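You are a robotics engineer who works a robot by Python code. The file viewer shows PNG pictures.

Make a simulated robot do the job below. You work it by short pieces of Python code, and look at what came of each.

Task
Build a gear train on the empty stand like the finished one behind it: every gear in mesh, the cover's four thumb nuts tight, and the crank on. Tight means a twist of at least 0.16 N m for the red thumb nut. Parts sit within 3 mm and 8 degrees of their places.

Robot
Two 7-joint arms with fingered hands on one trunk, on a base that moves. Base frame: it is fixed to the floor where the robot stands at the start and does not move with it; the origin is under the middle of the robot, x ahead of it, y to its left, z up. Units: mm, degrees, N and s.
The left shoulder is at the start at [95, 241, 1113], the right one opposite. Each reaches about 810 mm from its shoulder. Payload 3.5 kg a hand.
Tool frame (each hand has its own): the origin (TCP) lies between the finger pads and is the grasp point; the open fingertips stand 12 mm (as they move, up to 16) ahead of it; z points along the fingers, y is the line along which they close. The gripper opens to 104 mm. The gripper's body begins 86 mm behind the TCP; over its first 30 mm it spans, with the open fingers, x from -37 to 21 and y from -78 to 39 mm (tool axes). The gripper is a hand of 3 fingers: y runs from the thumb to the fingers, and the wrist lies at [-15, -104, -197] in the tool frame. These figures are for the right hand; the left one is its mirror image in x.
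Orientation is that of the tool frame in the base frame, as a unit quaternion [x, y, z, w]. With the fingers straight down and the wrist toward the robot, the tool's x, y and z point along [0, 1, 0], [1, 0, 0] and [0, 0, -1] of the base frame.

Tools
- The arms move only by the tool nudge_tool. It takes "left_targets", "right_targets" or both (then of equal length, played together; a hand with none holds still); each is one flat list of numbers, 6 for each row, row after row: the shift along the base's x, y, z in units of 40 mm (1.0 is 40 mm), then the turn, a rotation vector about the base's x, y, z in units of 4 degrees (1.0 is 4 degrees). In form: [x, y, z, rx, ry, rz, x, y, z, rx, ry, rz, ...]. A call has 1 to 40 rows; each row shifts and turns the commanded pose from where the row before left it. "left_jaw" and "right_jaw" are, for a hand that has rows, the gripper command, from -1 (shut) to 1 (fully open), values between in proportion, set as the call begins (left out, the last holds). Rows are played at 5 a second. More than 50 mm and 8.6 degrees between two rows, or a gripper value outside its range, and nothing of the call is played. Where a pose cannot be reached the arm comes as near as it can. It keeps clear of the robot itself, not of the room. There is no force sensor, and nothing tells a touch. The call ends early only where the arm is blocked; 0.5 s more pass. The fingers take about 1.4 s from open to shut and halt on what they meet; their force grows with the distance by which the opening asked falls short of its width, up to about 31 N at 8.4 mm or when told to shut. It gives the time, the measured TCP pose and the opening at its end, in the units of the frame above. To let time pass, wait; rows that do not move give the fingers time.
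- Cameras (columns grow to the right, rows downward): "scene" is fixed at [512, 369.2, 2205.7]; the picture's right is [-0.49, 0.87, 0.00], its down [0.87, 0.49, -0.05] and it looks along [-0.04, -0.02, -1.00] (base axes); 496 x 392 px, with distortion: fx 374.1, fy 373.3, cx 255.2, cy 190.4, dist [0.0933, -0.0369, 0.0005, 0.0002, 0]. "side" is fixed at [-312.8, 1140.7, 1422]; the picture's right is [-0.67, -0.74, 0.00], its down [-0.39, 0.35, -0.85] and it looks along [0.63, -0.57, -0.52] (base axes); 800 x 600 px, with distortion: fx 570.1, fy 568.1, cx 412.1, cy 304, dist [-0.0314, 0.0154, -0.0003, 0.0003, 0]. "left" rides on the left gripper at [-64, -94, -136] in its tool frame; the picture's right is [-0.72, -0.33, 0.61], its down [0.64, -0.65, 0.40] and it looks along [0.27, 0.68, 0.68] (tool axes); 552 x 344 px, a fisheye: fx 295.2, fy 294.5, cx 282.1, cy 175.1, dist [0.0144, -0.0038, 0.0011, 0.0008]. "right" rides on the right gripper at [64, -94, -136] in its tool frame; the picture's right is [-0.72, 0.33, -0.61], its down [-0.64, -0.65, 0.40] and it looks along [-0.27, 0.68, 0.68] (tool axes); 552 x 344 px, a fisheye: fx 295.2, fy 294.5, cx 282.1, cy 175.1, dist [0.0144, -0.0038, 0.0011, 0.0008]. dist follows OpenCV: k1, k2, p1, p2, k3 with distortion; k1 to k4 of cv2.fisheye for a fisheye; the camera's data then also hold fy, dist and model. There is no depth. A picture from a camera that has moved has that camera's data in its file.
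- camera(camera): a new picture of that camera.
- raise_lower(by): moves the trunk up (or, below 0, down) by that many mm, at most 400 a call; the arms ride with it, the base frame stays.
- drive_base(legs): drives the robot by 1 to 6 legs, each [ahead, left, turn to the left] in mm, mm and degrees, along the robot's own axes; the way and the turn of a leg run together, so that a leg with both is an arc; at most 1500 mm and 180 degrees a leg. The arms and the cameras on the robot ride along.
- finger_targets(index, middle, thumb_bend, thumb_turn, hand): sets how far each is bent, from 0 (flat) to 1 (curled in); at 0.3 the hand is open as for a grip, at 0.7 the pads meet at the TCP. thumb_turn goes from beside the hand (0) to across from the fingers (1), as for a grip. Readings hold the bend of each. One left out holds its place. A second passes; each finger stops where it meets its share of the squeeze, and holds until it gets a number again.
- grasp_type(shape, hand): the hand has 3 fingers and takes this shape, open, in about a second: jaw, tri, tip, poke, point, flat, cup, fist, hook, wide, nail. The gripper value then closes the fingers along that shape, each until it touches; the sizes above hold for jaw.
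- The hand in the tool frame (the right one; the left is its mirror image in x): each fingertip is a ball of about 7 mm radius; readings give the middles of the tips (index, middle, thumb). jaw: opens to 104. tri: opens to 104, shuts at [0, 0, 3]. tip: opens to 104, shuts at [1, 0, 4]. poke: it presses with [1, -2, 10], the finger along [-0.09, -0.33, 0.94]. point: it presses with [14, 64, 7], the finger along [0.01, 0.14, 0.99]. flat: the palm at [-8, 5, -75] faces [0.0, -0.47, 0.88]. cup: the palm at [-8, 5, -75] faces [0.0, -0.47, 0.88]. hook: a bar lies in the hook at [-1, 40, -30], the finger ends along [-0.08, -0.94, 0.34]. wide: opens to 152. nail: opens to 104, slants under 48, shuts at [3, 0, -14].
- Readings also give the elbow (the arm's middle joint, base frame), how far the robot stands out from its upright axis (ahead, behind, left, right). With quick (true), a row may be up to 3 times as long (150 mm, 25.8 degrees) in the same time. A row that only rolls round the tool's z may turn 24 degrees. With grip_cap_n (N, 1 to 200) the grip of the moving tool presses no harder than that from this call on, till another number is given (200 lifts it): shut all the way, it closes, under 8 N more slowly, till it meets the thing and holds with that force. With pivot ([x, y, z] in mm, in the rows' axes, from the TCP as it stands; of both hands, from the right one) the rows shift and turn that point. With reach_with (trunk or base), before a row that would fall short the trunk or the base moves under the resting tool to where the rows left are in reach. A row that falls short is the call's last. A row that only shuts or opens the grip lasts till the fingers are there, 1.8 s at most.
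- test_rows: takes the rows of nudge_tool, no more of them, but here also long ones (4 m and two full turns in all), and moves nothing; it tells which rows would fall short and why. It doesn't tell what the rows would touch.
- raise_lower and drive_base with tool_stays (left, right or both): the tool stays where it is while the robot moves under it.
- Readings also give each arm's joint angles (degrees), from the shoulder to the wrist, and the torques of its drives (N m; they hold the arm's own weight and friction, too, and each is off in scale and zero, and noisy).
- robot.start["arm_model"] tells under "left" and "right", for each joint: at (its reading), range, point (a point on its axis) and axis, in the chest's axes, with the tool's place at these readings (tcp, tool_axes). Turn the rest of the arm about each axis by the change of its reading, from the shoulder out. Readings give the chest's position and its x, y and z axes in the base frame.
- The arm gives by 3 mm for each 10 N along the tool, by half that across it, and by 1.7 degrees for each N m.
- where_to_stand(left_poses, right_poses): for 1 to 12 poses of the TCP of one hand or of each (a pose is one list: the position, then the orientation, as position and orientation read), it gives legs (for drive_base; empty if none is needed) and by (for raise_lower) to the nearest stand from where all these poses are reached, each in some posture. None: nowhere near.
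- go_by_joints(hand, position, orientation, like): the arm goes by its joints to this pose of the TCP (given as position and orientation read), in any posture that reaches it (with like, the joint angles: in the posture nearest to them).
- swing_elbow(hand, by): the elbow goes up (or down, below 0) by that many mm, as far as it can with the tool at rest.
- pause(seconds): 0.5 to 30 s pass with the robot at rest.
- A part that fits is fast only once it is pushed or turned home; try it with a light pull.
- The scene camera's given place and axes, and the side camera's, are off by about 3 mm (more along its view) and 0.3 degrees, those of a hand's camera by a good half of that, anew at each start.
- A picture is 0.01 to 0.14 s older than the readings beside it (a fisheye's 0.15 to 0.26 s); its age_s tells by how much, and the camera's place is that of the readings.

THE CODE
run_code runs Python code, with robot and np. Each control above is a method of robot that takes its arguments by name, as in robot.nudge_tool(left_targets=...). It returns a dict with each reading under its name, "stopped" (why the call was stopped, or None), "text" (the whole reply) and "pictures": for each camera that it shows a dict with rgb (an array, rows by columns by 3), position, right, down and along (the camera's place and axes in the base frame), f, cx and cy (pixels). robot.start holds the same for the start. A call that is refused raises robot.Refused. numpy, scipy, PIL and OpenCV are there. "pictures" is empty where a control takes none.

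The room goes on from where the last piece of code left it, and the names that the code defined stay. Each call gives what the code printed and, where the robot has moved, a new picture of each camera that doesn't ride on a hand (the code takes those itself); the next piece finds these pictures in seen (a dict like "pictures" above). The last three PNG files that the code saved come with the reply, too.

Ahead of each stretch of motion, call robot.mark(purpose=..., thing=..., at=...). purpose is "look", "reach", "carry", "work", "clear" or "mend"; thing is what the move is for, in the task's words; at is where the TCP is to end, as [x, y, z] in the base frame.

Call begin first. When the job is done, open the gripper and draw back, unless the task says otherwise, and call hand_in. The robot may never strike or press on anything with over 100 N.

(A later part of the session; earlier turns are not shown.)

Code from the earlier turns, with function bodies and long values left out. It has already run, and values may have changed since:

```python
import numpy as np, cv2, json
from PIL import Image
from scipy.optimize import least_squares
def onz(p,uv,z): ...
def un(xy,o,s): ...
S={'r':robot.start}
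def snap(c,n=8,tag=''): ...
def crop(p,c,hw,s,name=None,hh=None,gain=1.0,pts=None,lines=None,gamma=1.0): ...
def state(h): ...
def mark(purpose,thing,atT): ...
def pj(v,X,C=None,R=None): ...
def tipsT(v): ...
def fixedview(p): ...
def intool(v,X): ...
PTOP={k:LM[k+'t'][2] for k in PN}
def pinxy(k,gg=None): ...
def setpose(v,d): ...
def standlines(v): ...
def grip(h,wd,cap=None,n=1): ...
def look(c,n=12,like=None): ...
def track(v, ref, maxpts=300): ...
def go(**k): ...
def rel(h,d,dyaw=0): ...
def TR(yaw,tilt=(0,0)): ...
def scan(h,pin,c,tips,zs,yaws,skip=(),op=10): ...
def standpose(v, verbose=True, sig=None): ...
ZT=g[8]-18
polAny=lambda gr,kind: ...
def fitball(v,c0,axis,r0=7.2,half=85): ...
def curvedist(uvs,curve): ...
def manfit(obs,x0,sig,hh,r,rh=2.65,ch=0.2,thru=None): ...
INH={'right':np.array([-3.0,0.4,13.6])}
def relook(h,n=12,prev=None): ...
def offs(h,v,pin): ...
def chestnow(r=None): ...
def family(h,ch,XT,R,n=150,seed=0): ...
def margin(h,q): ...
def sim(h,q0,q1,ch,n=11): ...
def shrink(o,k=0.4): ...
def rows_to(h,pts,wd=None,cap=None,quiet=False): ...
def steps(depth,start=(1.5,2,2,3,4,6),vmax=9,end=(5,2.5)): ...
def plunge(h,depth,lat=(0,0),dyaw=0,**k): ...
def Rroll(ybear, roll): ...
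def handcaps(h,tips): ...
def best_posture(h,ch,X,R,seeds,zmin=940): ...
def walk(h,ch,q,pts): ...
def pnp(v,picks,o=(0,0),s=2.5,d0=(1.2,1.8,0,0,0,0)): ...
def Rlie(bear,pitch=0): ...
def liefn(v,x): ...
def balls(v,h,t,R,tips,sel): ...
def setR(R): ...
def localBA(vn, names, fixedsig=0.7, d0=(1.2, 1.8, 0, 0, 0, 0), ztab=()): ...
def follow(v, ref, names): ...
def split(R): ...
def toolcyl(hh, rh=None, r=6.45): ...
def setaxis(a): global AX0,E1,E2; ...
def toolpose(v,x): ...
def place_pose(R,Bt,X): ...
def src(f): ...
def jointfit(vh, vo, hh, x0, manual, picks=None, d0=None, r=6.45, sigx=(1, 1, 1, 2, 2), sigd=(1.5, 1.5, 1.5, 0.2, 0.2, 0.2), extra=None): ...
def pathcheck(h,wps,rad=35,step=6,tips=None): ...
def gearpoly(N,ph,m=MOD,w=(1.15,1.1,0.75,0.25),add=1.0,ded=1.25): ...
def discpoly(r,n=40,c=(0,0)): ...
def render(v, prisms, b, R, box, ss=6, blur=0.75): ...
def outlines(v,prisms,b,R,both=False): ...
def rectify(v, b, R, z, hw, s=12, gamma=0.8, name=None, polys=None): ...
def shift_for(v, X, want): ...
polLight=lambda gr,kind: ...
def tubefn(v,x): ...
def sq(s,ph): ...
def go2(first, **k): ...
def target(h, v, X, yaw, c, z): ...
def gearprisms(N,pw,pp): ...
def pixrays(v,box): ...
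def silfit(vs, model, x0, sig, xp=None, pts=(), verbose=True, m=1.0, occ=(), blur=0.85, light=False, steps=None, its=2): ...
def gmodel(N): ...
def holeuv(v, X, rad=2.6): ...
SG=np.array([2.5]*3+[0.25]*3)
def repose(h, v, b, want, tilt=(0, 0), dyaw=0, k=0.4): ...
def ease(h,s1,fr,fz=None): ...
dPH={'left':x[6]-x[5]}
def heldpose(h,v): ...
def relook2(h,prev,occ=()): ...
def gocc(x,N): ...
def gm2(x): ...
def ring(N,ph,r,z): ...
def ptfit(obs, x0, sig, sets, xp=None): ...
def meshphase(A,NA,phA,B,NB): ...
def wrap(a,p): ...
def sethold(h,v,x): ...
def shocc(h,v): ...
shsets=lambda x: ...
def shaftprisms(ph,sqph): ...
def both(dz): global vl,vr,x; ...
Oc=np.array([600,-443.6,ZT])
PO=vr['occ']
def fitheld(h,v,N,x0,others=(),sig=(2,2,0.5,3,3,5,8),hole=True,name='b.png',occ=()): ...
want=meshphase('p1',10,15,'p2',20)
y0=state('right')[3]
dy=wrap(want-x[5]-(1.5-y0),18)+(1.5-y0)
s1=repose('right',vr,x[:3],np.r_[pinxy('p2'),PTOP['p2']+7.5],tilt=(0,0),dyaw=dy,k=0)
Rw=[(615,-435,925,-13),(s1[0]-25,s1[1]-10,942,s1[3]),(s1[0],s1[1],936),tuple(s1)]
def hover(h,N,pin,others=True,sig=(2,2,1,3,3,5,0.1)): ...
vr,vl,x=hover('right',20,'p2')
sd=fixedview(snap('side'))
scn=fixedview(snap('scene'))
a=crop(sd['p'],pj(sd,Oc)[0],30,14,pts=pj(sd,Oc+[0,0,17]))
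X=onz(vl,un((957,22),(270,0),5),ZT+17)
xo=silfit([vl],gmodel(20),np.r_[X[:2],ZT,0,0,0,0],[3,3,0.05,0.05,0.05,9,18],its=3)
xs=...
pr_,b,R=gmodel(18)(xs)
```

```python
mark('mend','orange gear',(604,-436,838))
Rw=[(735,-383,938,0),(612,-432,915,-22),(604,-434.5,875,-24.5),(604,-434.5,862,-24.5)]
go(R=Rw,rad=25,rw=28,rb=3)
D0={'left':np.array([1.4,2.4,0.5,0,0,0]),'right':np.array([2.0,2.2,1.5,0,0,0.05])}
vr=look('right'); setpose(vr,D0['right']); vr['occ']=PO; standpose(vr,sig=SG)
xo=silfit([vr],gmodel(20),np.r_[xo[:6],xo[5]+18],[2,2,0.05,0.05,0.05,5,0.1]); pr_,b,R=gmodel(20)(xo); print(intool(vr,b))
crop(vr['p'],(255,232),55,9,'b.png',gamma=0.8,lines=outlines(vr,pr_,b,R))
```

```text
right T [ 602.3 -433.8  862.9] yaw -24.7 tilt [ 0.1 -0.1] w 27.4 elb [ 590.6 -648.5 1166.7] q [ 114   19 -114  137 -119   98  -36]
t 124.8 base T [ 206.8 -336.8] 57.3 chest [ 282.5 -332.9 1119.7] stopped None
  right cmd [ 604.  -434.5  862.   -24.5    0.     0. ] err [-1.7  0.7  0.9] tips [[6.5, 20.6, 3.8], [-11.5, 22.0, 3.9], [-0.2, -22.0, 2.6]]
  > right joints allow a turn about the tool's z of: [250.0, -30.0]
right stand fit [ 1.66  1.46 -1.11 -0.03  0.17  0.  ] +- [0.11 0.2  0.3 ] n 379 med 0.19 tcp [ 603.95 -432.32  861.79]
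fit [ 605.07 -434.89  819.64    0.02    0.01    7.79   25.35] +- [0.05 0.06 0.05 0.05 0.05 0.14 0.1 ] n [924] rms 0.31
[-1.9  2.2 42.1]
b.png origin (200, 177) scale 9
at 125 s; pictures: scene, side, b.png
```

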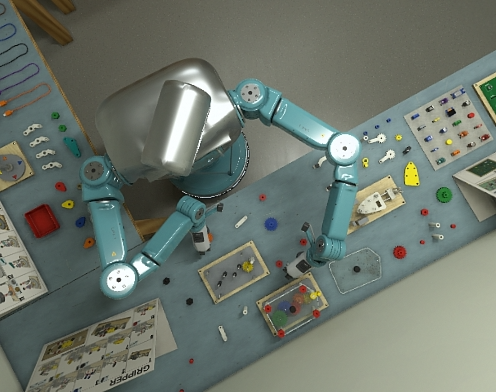

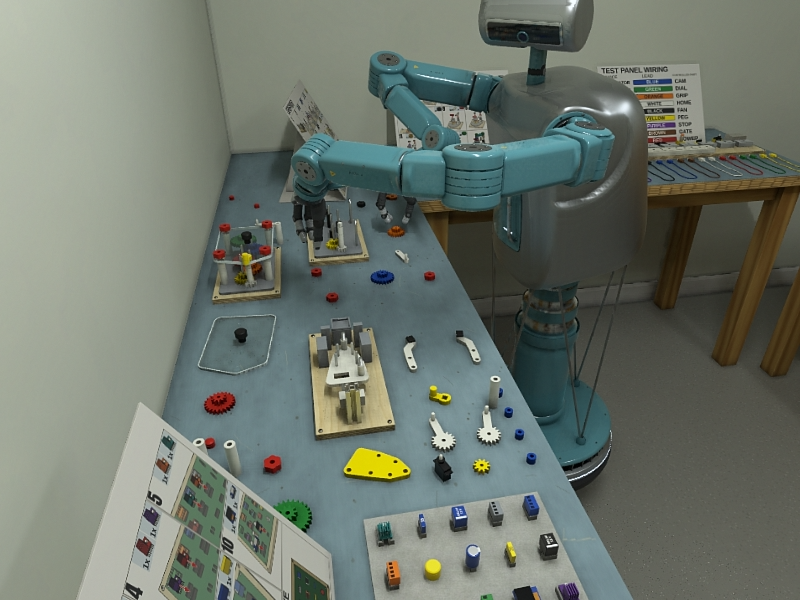

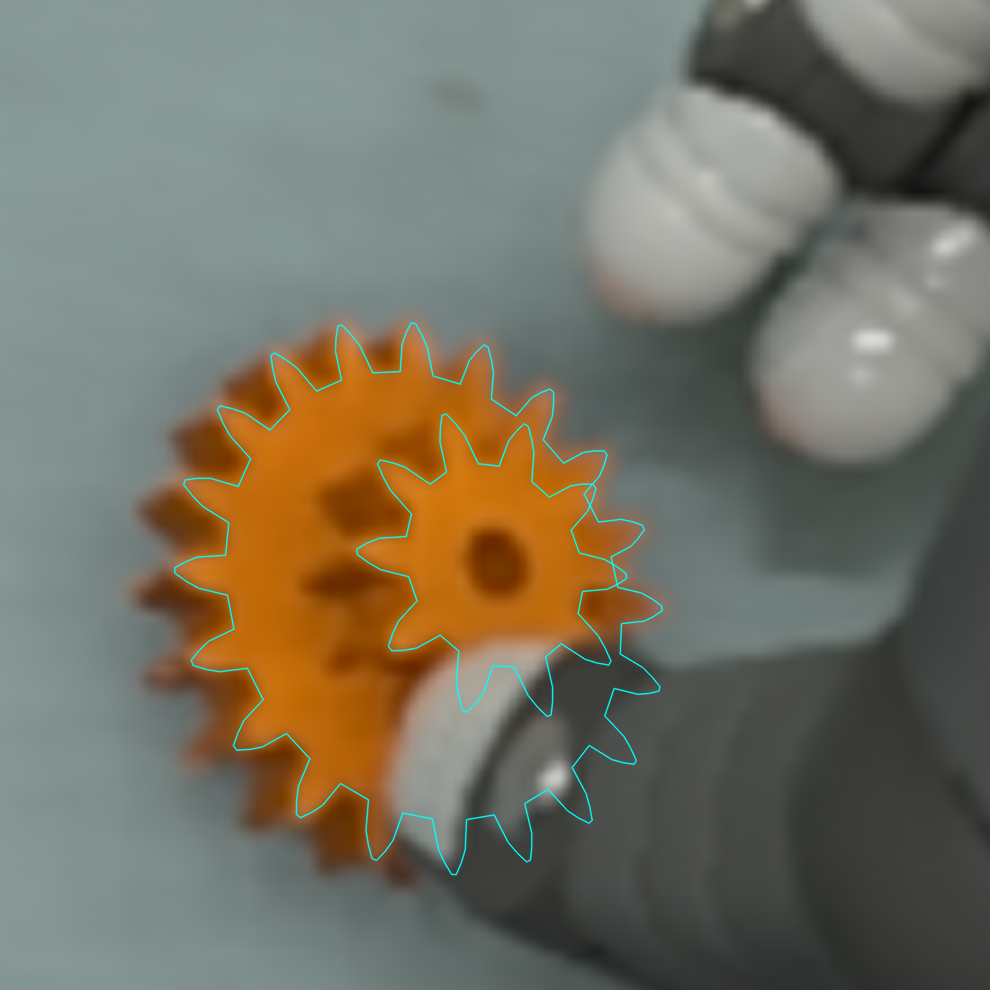

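```python
t=target('right',vr,xo[:2],-24.5,(-1.9,0.7),840.0); print(t)
go(R=[(t[0],t[1],t[2]+12,-24.5),t],rw=24.5,v=7,w=4,ra=1.5,rb=3,rad=5)
vr=relook2('right',vr,PO); print(intool(vr,xo[:3]))
x1=silfit([vr],gmodel(20),xo,[2,2,3,0.05,0.05,5,0.1]); pr_,b,R=gmodel(20)(x1); print(intool(vr,x1[:3]))
crop(vr['p'],(255,232),55,9,'b.png',gamma=0.8,lines=outlines(vr,pr_,b,R),pts=pj(vr,tipsT(vr)))
```

```text
(np.float64(605.2694351852948), np.float64(-435.0453604492423), np.float64(840.2105180894914), -24.5, 0, 0)
right T [ 602.8 -436.2  839.7] yaw -24.7 tilt [0.2 0. ] w 23.7 elb [ 596.2 -641.5 1152.7] q [ 112   18 -117  136 -123   97  -35]
t 126.2 base T [ 206.9 -336.8] 57.3 chest [ 282.6 -332.9 1119.7] stopped None
  right cmd [ 605.3 -435.   840.2  -24.5    0.     0. ] err [-2.5 -1.2 -0.5] tips [[5.9, 19.4, 4.2], [-10.4, 19.2, 3.9], [-0.6, -21.6, 3.3]]
  > right joints allow a turn about the tool's z of: [250.0, -90.0]
right stand fit [ 2.51  3.35  1.39 -0.17  0.04 -0.02] +- [0.14 0.23 0.33] n 296 med 0.18 tcp [ 605.27 -432.86  841.09]
[-1.9  0.7 21.4]
fit [ 605.45 -435.24  818.76    0.02    0.02    7.6    25.36] +- [0.14 0.16 0.29 0.05 0.05 0.19 0.1 ] n [624] rms 0.34
[-2.1  1.2 22.3]
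b.png origin (200, 177) scale 9
at 126 s; pictures: scene, side, b.png
```

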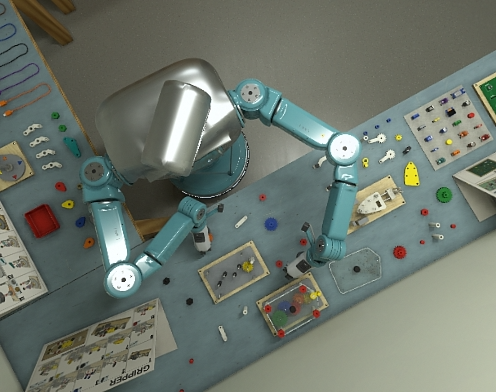

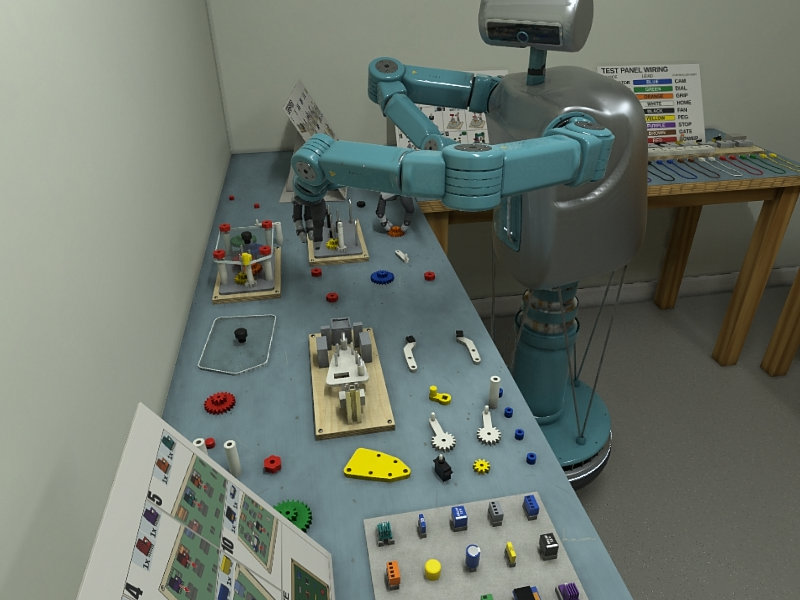

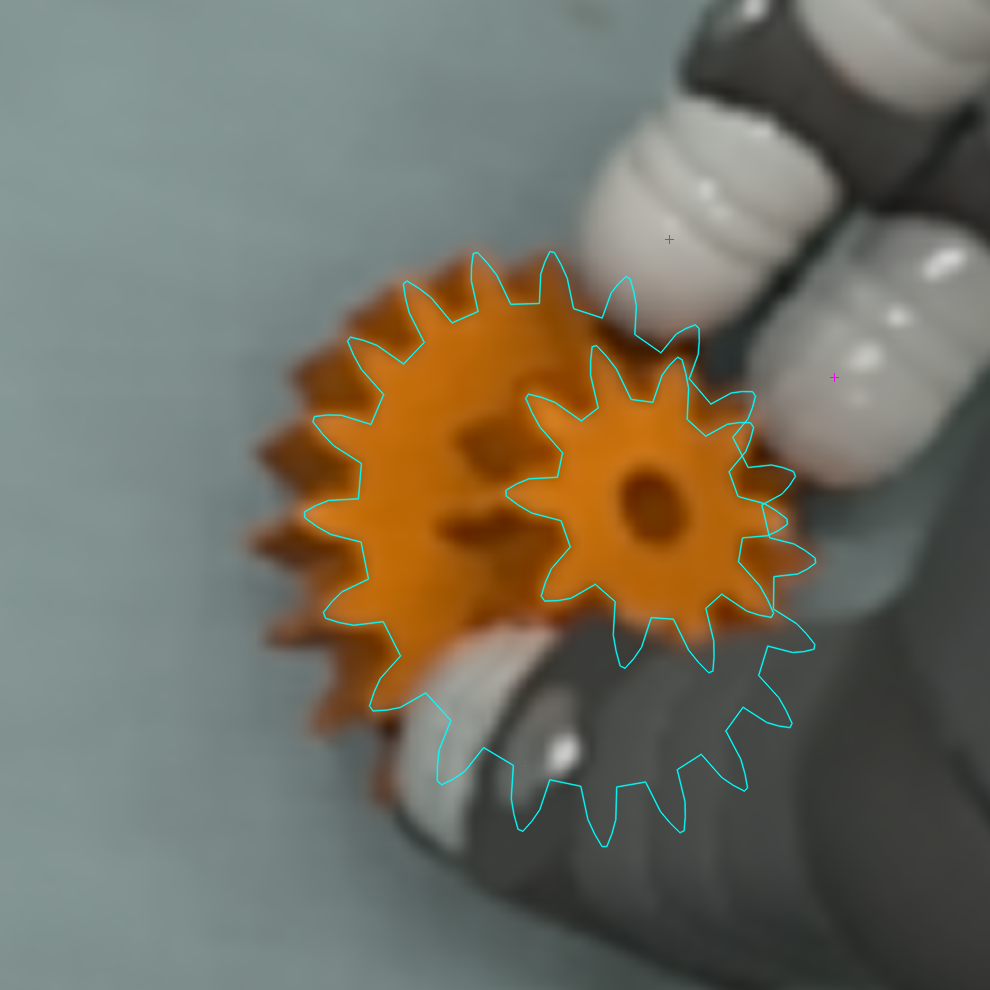

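```python
s=state('right'); rows_to('right',[s+[0,0,-1.2,0,0,0]])
pr=vr; vr=relook2('right',vr,PO); print(intool(vr,xo[:3]))
v2=dict(vr); track(v2,pr); print(intool(v2,xo[:3]))
x1=silfit([vr],gmodel(20),xo,[2,2,3,0.05,0.05,5,0.1]); print(intool(vr,x1[:3]))
```

```text
right T [ 604.1 -435.2  840.4] yaw -24.7 tilt [ 0.1 -0.1] w 24.1 elb [ 595.7 -645.7 1153.7] q [ 112   18 -117  136 -123   97  -35]
t 126.6 base T [ 206.9 -336.8] 57.3 chest [ 282.5 -332.9 1119.7] stopped None
  right cmd [ 605.3 -435.   839.   -24.5    0.     0. ] err [-1.1 -0.2  1.4] tips [[5.9, 19.4, 4.2], [-10.4, 19.2, 3.9], [-0.6, -21.6, 3.3]]
right stand fit [ 1.36  2.2  -0.1  -0.05  0.06 -0.01] +- [0.14 0.23 0.33] n 293 med 0.18 tcp [ 605.51 -433.02  840.3 ]
[-1.9  0.4 20.6]
track 70 shift [ 0.17 -0.13 -0.53  0.01  0.03  0.  ] med flow 0.47154146
[-1.9  0.5 20.9]
fit [ 605.86 -435.6   817.9     0.02    0.02    7.57   25.36] +- [0.17 0.21 0.35 0.05 0.05 0.19 0.1 ] n [641] rms 0.33
[-2.2  1.4 22.4]
at 127 s; pictures: scene, side
```

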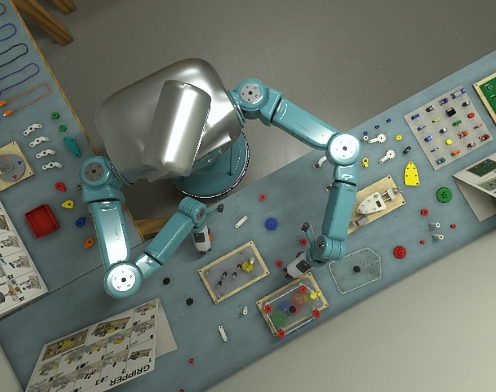

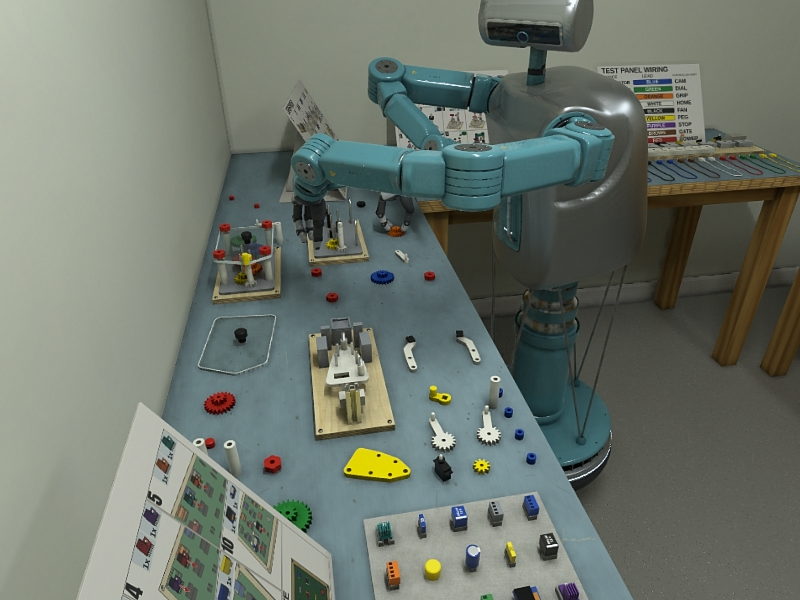

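```python
def shiftat(a,b,c,hw=7):
    A=a['p']['img'].mean(2).astype(np.float32); B=b['p']['img'].mean(2).astype(np.float32); x0,y0=int(round(c[0])),int(round(c[1]))
    T=A[y0-hw:y0+hw+1,x0-hw:x0+hw+1]
    def res(d):
        P=cv2.getRectSubPix(B,(2*hw+1,2*hw+1),(x0+d[0],y0+d[1])); return (P*d[2]+d[3]-T).ravel()
    return least_squares(res,[0.01,0.01,1,0],diff_step=None,jac='3-point',x_scale=[1,1,0.1,10],method='trf',**{}).x[:2] if False else least_squares(lambda d:res(d-[10,10,0,0]),[10,10,1,0.1],diff_step=5e-3).x[:2]-10
for nm,c in dict(index=(271,200),indexj=(285,188),middle=(290,222),middlej=(303,208),thumb=(257,260),thumbtip=(247,262),hole=(272,233),tooth=(232,232)).items(): print(nm,np.round(shiftat(pr,vr,c),2))
print(pj(vr,vr['t']+[0,0,1])-pj(vr,vr['t']))
crop(vr['p'],(255,232),55,9,'b.png',gamma=0.8)
print(S['r']['right_joint torques'],pr['p']['r']['right_joint torques'])
```

```text
index [ 0. -0.]
indexj [-0. -0.]
middle [0.1 0.1]
middlej [ 0. -0.]
thumb [ 0. -0.]
thumbtip [0. 0.]
hole [ 0.2 -0. ]
tooth [ 0.2 -0.2]
[[ 1.  -0.4]]
b.png origin (200, 177) scale 9
[10.32, -0.32, 4.0, 0.55, -0.28, 0.28, 0.04] [10.44, 0.9, 4.18, 0.32, -0.44, 0.41, 0.0]
at 127 s; pictures: b.png
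```

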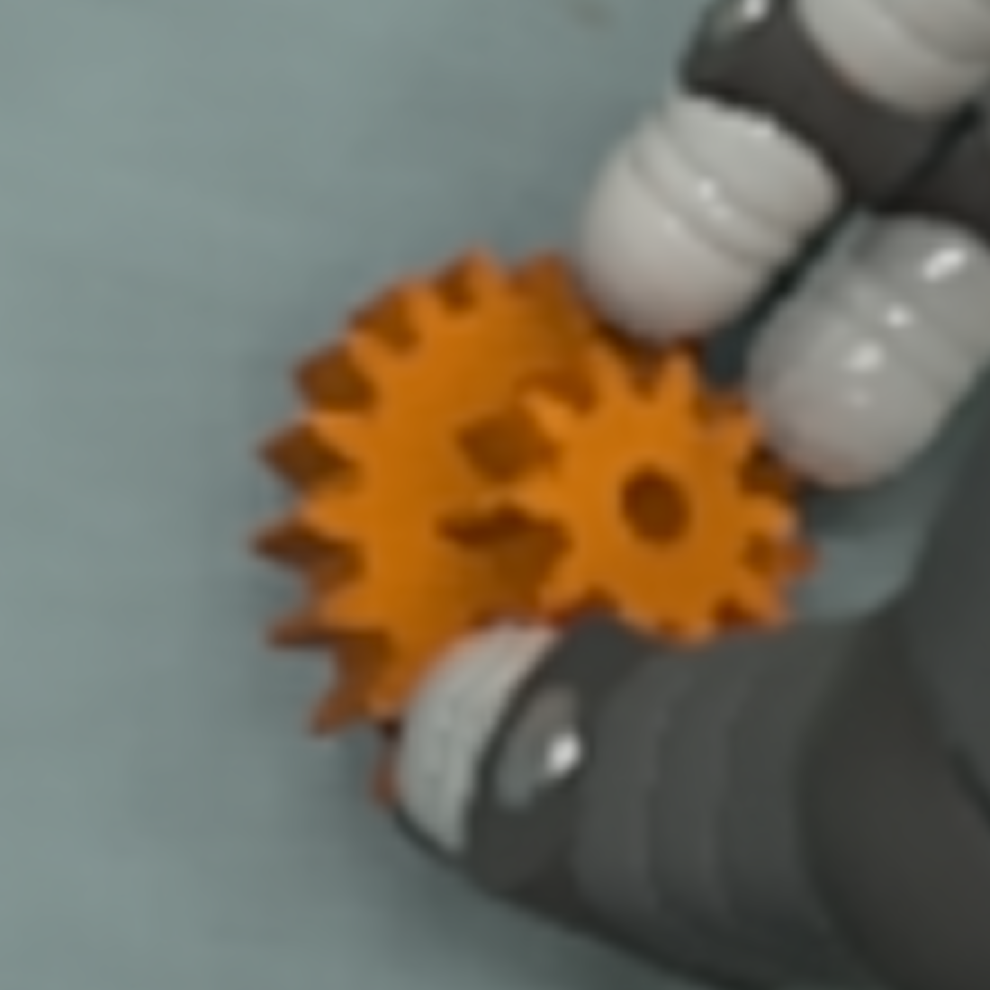

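```python
s=state('right'); rows_to('right',[s+[0,0,-0.9,0,0,0]])
pr=vr; vr=relook2('right',vr,PO); print(intool(vr,xo[:3]))
v2=dict(vr); track(v2,pr)
for nm,c in dict(index=(271,200),indexj=(285,188),middle=(290,222),middlej=(303,208),thumb=(257,260),thumbtip=(247,262),hole=(272,233),tooth=(232,232)).items():
    with np.printoptions(precision=2): print(nm,shiftat(pr,vr,c))
```

```text
right T [ 604.2 -435.3  840.3] yaw -24.7 tilt [ 0.1 -0.1] w 24.0 elb [ 595.7 -645.7 1153.7] q [ 112   18 -117  136 -123   97  -35]
t 126.9 base T [ 206.9 -336.8] 57.3 chest [ 282.5 -332.9 1119.7] stopped None
  right cmd [ 605.3 -435.   838.1  -24.5    0.     0. ] err [-1.1 -0.3  2.2] tips [[5.9, 19.4, 4.2], [-10.4, 19.2, 3.9], [-0.6, -21.6, 3.3]]
right stand fit [ 1.43  2.06 -0.6  -0.04  0.01  0.01] +- [0.15 0.23 0.37] n 284 med 0.18 tcp [ 605.63 -433.24  839.7 ]
[-1.8  0.2 20.1]
track 70 shift [ 0.15 -0.09 -0.62 -0.02 -0.02 -0.04] med flow 0.46256816
index [0.01 0.02]
indexj [0.01 0.  ]
middle [0.1  0.13]
middlej [0.05 0.03]
thumb [-0.    0.01]
thumbtip [ 0.04 -0.1 ]
hole [ 0.55 -0.18]
tooth [ 0.5 -0. ]
at 127 s; pictures: scene, side
```

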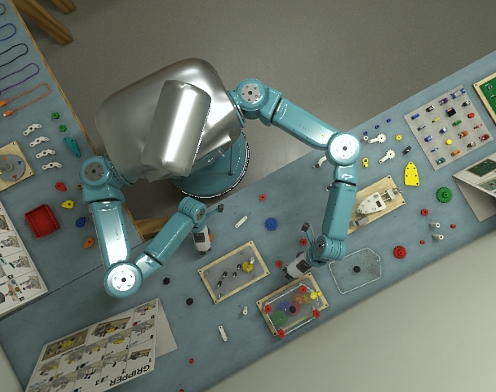

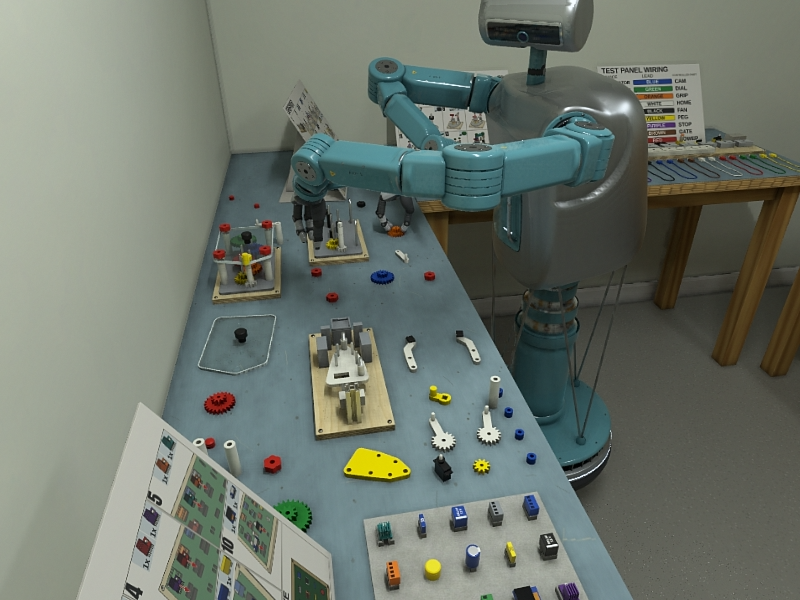

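```python
r=grip('right',-10,cap=8,n=2)
pr=vr; vr=relook2('right',vr,PO)
x1=silfit([vr],gmodel(20),xo,[2,2,0.1,0.05,0.05,5,0.1]); c=intool(vr,x1[:3]); print(c,[round(float(np.hypot(*(np.array(t[:2])-c[:2]))),1) for t in r['right_fingertips']])
crop(vr['p'],(255,232),55,9,'b.png',gamma=0.8,pts=pj(vr,tipsT(vr)))
```

```text
right T [ 604.1 -435.3  840.4] yaw -24.7 tilt [ 0.1 -0.1] w 16.3 elb [ 595.7 -645.7 1153.7] q [ 112   18 -117  136 -123   97  -35]
t 127.9 base T [ 206.8 -336.8] 57.3 chest [ 282.2 -332.9 1119.8] stopped None
tips [[6.2, 16.9, 3.6], [-11.2, 14.5, 3.8], [-1.0, -17.8, 2.3]] bend [0.62, 0.65, 0.65, 1.0]
right stand fit [ 1.73  2.02 -0.64 -0.08 -0.04 -0.06] +- [0.15 0.24 0.37] n 285 med 0.19 tcp [ 605.79 -433.25  839.76]
fit [ 605.46 -434.88  819.61    0.02    0.02    9.05   25.35] +- [0.08 0.07 0.09 0.05 0.05 0.19 0.1 ] n [627] rms 0.39
[-1.6  0.3 20.2] [18.3, 17.1, 18.1]
b.png origin (200, 177) scale 9
at 128 s; pictures: scene, side, b.png
```

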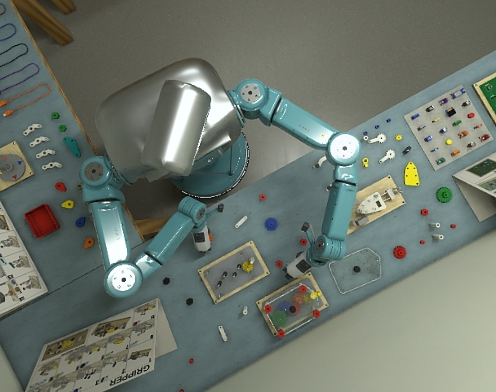

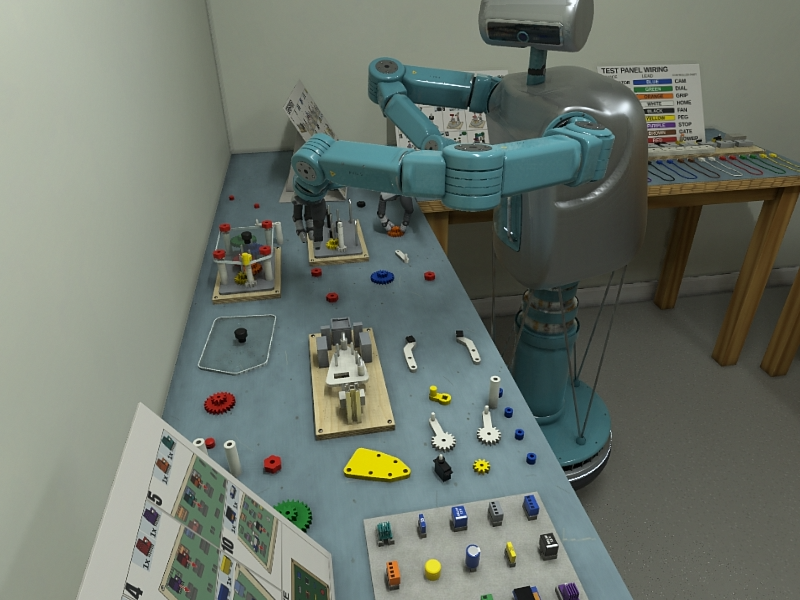

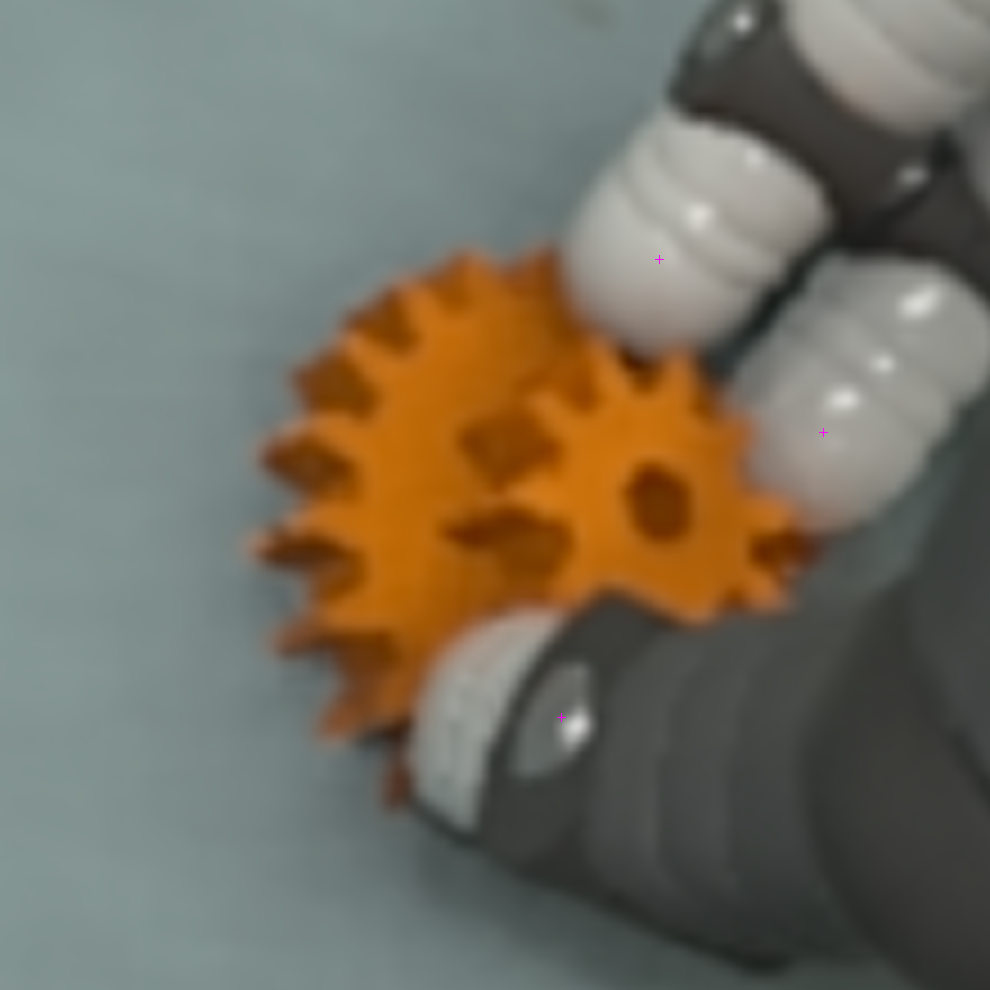

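```python
mark('carry','orange gear',(*pinxy('p2'),867))
go(R=[rel('right',(0,0,18))],v=4,ra=1.5,rb=0.5)
pr=vr; vr=relook2('right',vr,PO)
def creep(a,b,cs):
    with np.printoptions(precision=2): print({nm:shiftat(a,b,c,5).round(2).tolist() for nm,c in cs.items()})
CS=dict(index=(271,203),middle=(291,222),thumb=(259,258),hole=(273,233),tooth=(234,236),pin=(254,236))
creep(pr,vr,CS)
crop(vr['p'],(255,232),55,9,'a.png',gamma=0.8,pts=pj(vr,tipsT(vr)))
```

```text
right T [ 603.2 -435.7  856.4] yaw -24.7 tilt [0.2 0. ] w 15.2 elb [ 591.3 -648.4 1162.3] q [ 114   19 -115  137 -120   97  -36]
t 129.4 base T [ 206.9 -336.8] 57.3 chest [ 282.6 -332.9 1119.7] stopped None
  right cmd [ 605.3 -435.   856.1  -24.5    0.     0. ] err [-2.1 -0.7  0.3] tips [[6.3, 15.8, 4.1], [-11.4, 15.5, 3.7], [0.2, -14.2, 3.3]]
  > right joints allow a turn about the tool's z of: [250.0, -30.0]
right stand fit [ 1.62  2.56  0.21 -0.15  0.07  0.05] +- [0.11 0.21 0.29] n 374 med 0.19 tcp [ 604.78 -433.16  856.61]
{'index': [-0.86, 0.81], 'middle': [-0.28, 0.82], 'thumb': [-0.02, 2.77], 'hole': [1.05, -2.59], 'tooth': [0.91, 0.84], 'pin': [0.71, -3.66]}
a.png origin (200, 177) scale 9
at 129 s; pictures: scene, side, a.png
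```

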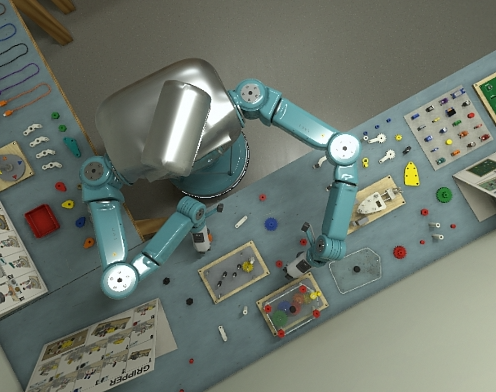

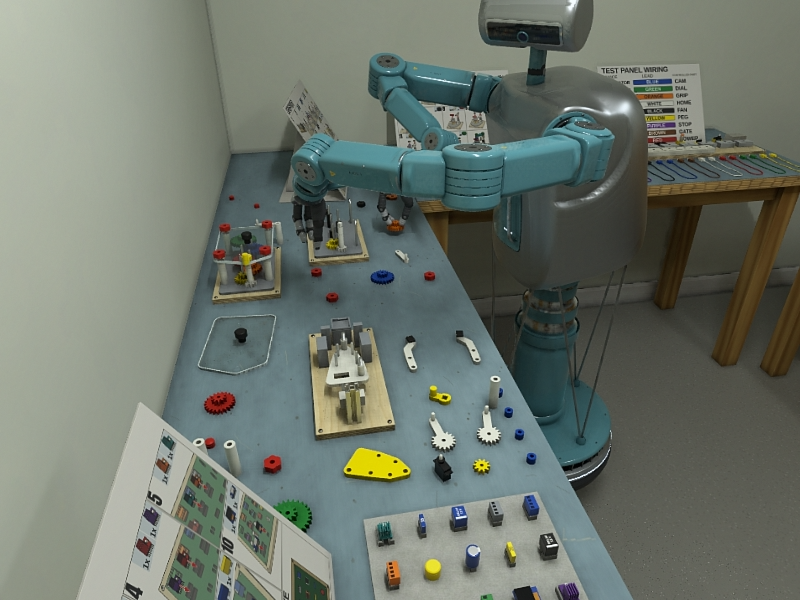

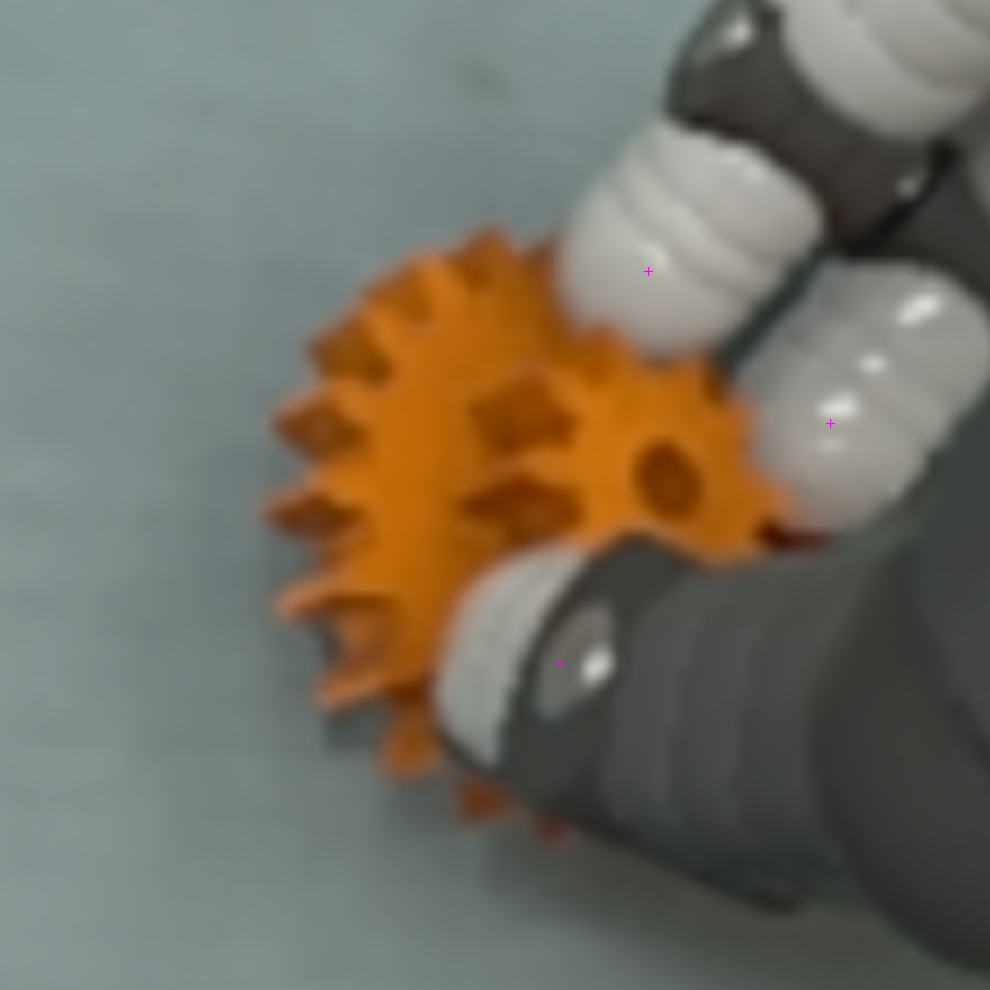

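```python
x=fitheld('right',vr,20,np.r_[vr['t']+vr['Rt']@[-1.2,2.2,20.2],0,0,6,24],sig=(2,2,0.5,4,4,5,0.5))
x=fitheld('right',vr,20,np.r_[vr['t']+vr['Rt']@[-1.2,2.2,20.2],0,0,6,24],sig=(2,2,3,4,4,5,0.5))
x0_=silfit([pr],gmodel(20),x1,[2,2,3,4,4,5,0.5],pts=[(pr,(0,0,17),holeuv(pr,x1[:3]+[0,0,17]),0.25)]); print(intool(pr,x0_[:3]))
```

```text
fit [ 606.25 -435.47  835.67    2.38    1.      6.93   23.99] +- [0.18 0.21 0.32 0.76 0.6  0.32 0.5 ] n [582] rms 0.38
in tool [-1.5  2.3 20.9] top [-2.   2.9  4. ]
b.png origin (215, 184) scale 9
fit [ 607.08 -436.37  833.87    2.81    0.49    7.43   23.98] +- [0.18 0.23 0.41 0.83 0.59 0.29 0.5 ] n [572] rms 0.37
in tool [-2.   3.5 22.7] top [-2.7  3.9  5.8]
b.png origin (214, 184) scale 9
fit [ 605.36 -434.77  819.3     1.24    1.13    8.84   25.32] +- [0.17 0.24 0.36 0.66 0.58 0.25 0.5 ] n [613] rms 0.38
[-1.6  0.2 20.5]
at 129 s; pictures: b.png
```

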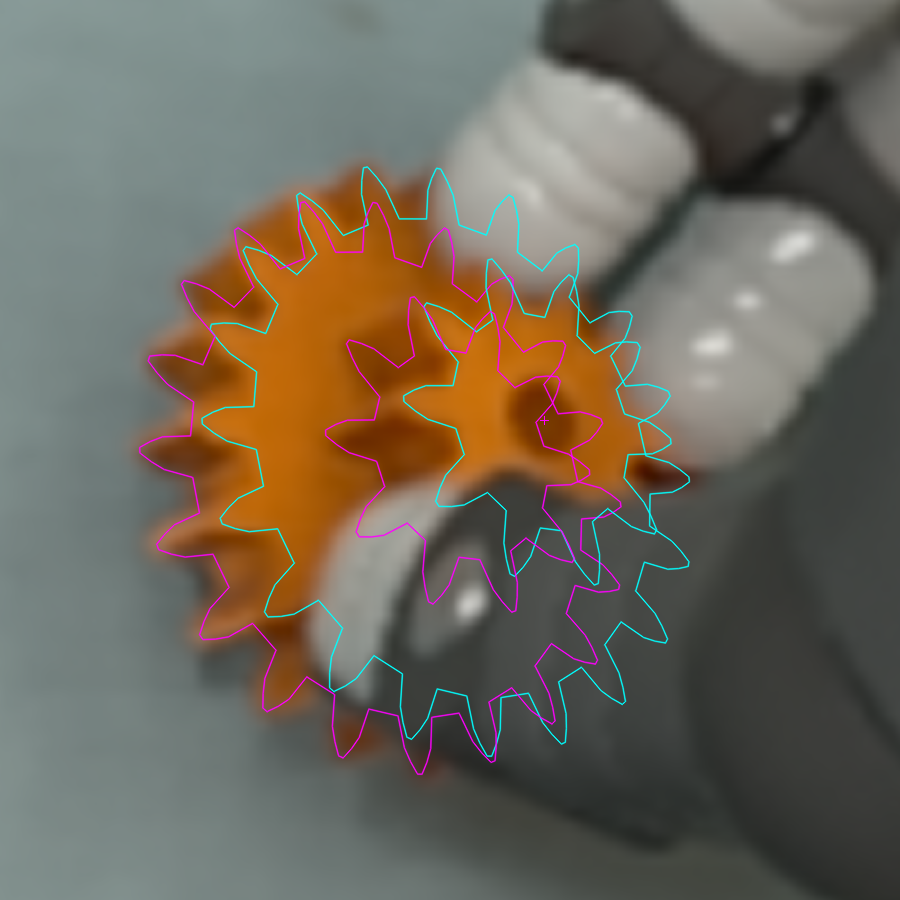

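```python
S['r']=robot.pause(seconds=1.0); print(S['r']['right_fingertips'],S['r']['right_grip_width'])
pr=vr; vr=relook2('right',vr,PO)
CS=dict(index=(270,204),middle=(291,223),thumb=(262,251),hole=(274,230),tooth=(235,233),pin=(255,233))
creep(pr,vr,CS)
crop(vr['p'],(255,232),55,9,'a.png',gamma=0.8,pts=pj(vr,tipsT(vr)))
```

```text
[[6.3, 15.8, 4.1], [-11.4, 15.5, 3.7], [-0.7, -15.1, 3.0]] 15.7
right stand fit [ 1.72  2.58  0.08 -0.14  0.1   0.07] +- [0.11 0.2  0.28] n 372 med 0.19 tcp [ 604.82 -433.06  856.28]
{'index': [0.05, 0.54], 'middle': [0.09, -0.01], 'thumb': [0.85, 1.59], 'hole': [0.51, 0.71], 'tooth': [1.13, 1.65], 'pin': [0.72, 1.2]}
a.png origin (200, 177) scale 9
at 130 s; pictures: scene, side, a.png
```

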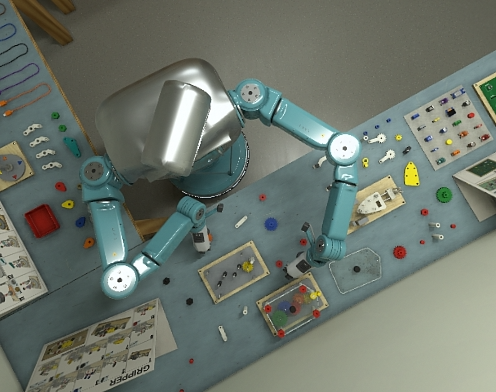

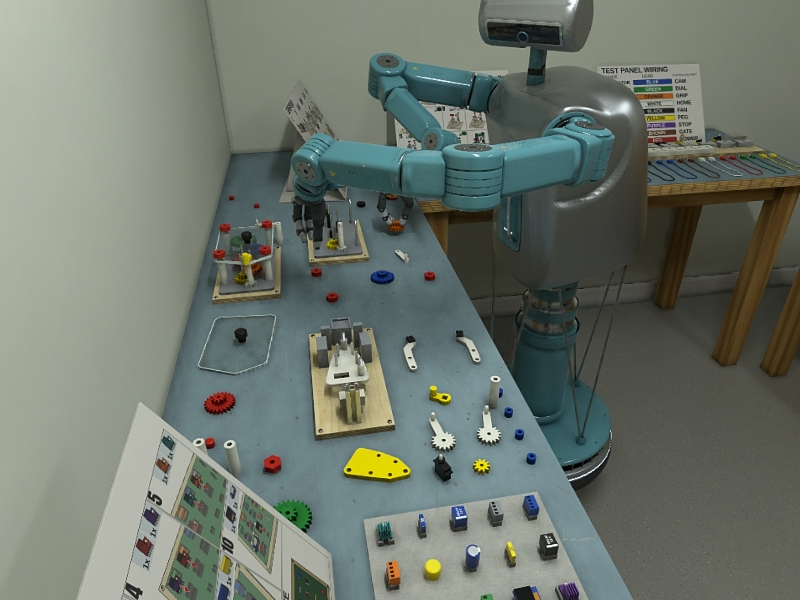

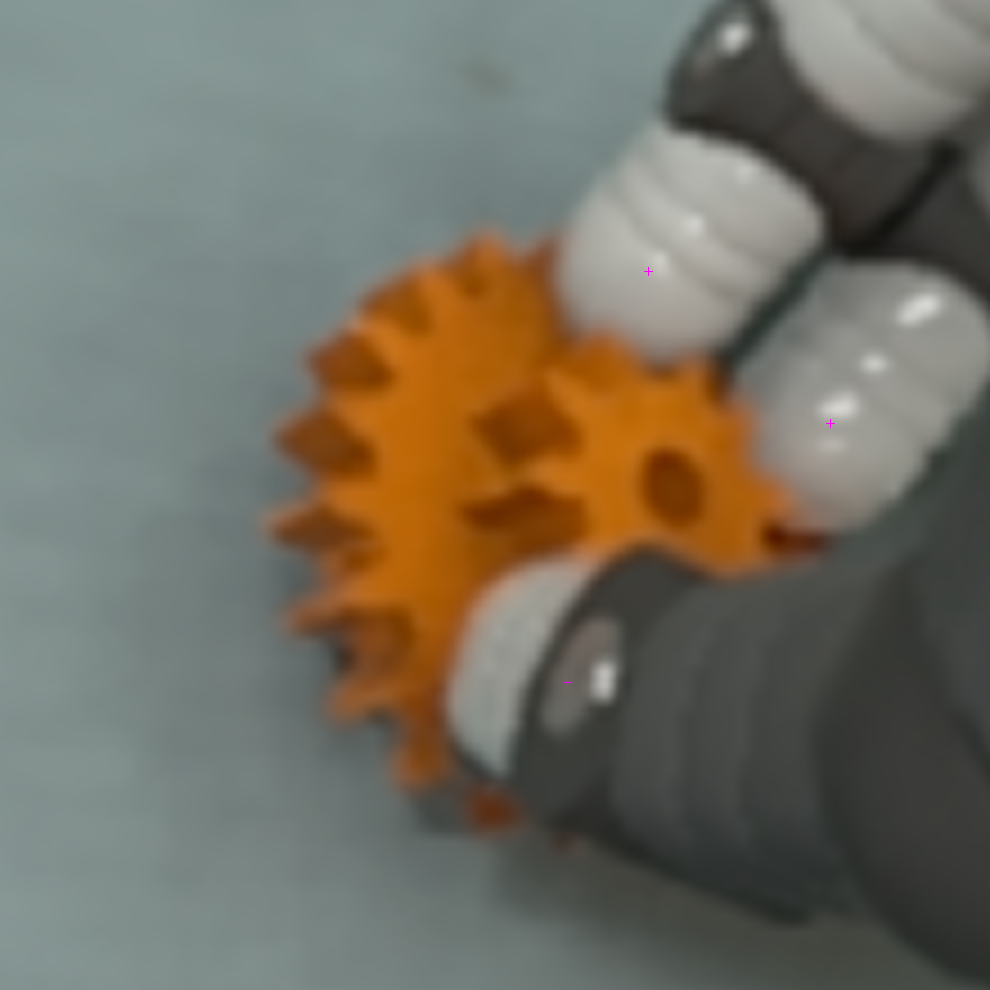

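```python
x=fitheld('right',vr,20,np.r_[vr['t']+vr['Rt']@[-1.8,2,20.4],0,0,9,27],sig=(2,2,0.5,4,4,5,0.5)); dPH['right']=18
want=meshphase('p1',10,15,'p2',20); y0=state('right')[3]; dy=wrap(want-x[5]-(1.5-y0),18)+(1.5-y0); print(want,dy,y0+dy)
s1=np.r_[pinxy('p2')-(TR(y0+dy)@np.r_[INH['right'][:2],0])[:2]-[0.2,1.8],895.7+8+20.5-2,y0+dy,0,0]; print(s1)
Rw=[(618,-428,925,-20),(s1[0]-25,s1[1]-10,941,s1[3]),(s1[0],s1[1],936),tuple(s1)]
go(R=Rw,rad=25,v=30,ra=2.5,rb=3.5)
vr,vl,x=hover('right',20,'p2')
```

```text
fit [ 606.   -435.79  835.21    2.21    0.89    8.67   26.94] +- [0.17 0.23 0.31 0.88 0.61 0.29 0.5 ] n [596] rms 0.38
in tool [-2.   2.3 21.1] top [-2.5  2.7  4.1]
b.png origin (215, 185) scale 9
0.41048931488823825 27.7371623379302 3.237162337930201
[ 746.5 -376.7  922.2    3.2    0.     0. ]
right T [ 744.4 -376.5  922.8] yaw 3.2 tilt [-0.3  0. ] w 16.7 elb [ 582.9 -662.3 1186.3] q [ 118   22 -107  109 -118   72  -89]
t 132.8 base T [ 206.9 -336.8] 57.3 chest [ 282.7 -333.  1119.7] stopped None
  right cmd [ 746.5 -376.7  922.2    3.2    0.     0. ] err [-2.1  0.2  0.6] tips [[5.5, 15.7, 3.0], [-11.4, 15.5, 3.7], [-0.7, -15.1, 3.0]]
  > right joints allow a turn about the tool's z of: [140.0, -50.0]
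right stand fit [ 2.51  1.47 -0.23 -0.1   0.04  0.03] +- [0.22 0.12 0.25] n 299 med 0.13 tcp [ 746.88 -375.03  922.57]
left stand fit [ 1.46  2.5   0.15  0.09  0.02 -0.06] +- [0.18 0.16 0.42] n 411 med 0.14 tcp [ 811.72 -197.72  929.55]
fit [ 748.59 -377.37  902.6     0.2     1.98   36.23   54.53] +- [0.12 0.08 0.14 0.49 0.5  0.25 0.1 ] n [571, 417] rms 0.51
in tool [-2.3  1.6 20. ] top [-2.5  2.2  3. ]
b.png origin (216, 185) scale 9
a.png origin (305, 9) scale 12
pin-part [0.4 0.6] gap 6.9
at 133 s; pictures: scene, side, b.png, a.png
```

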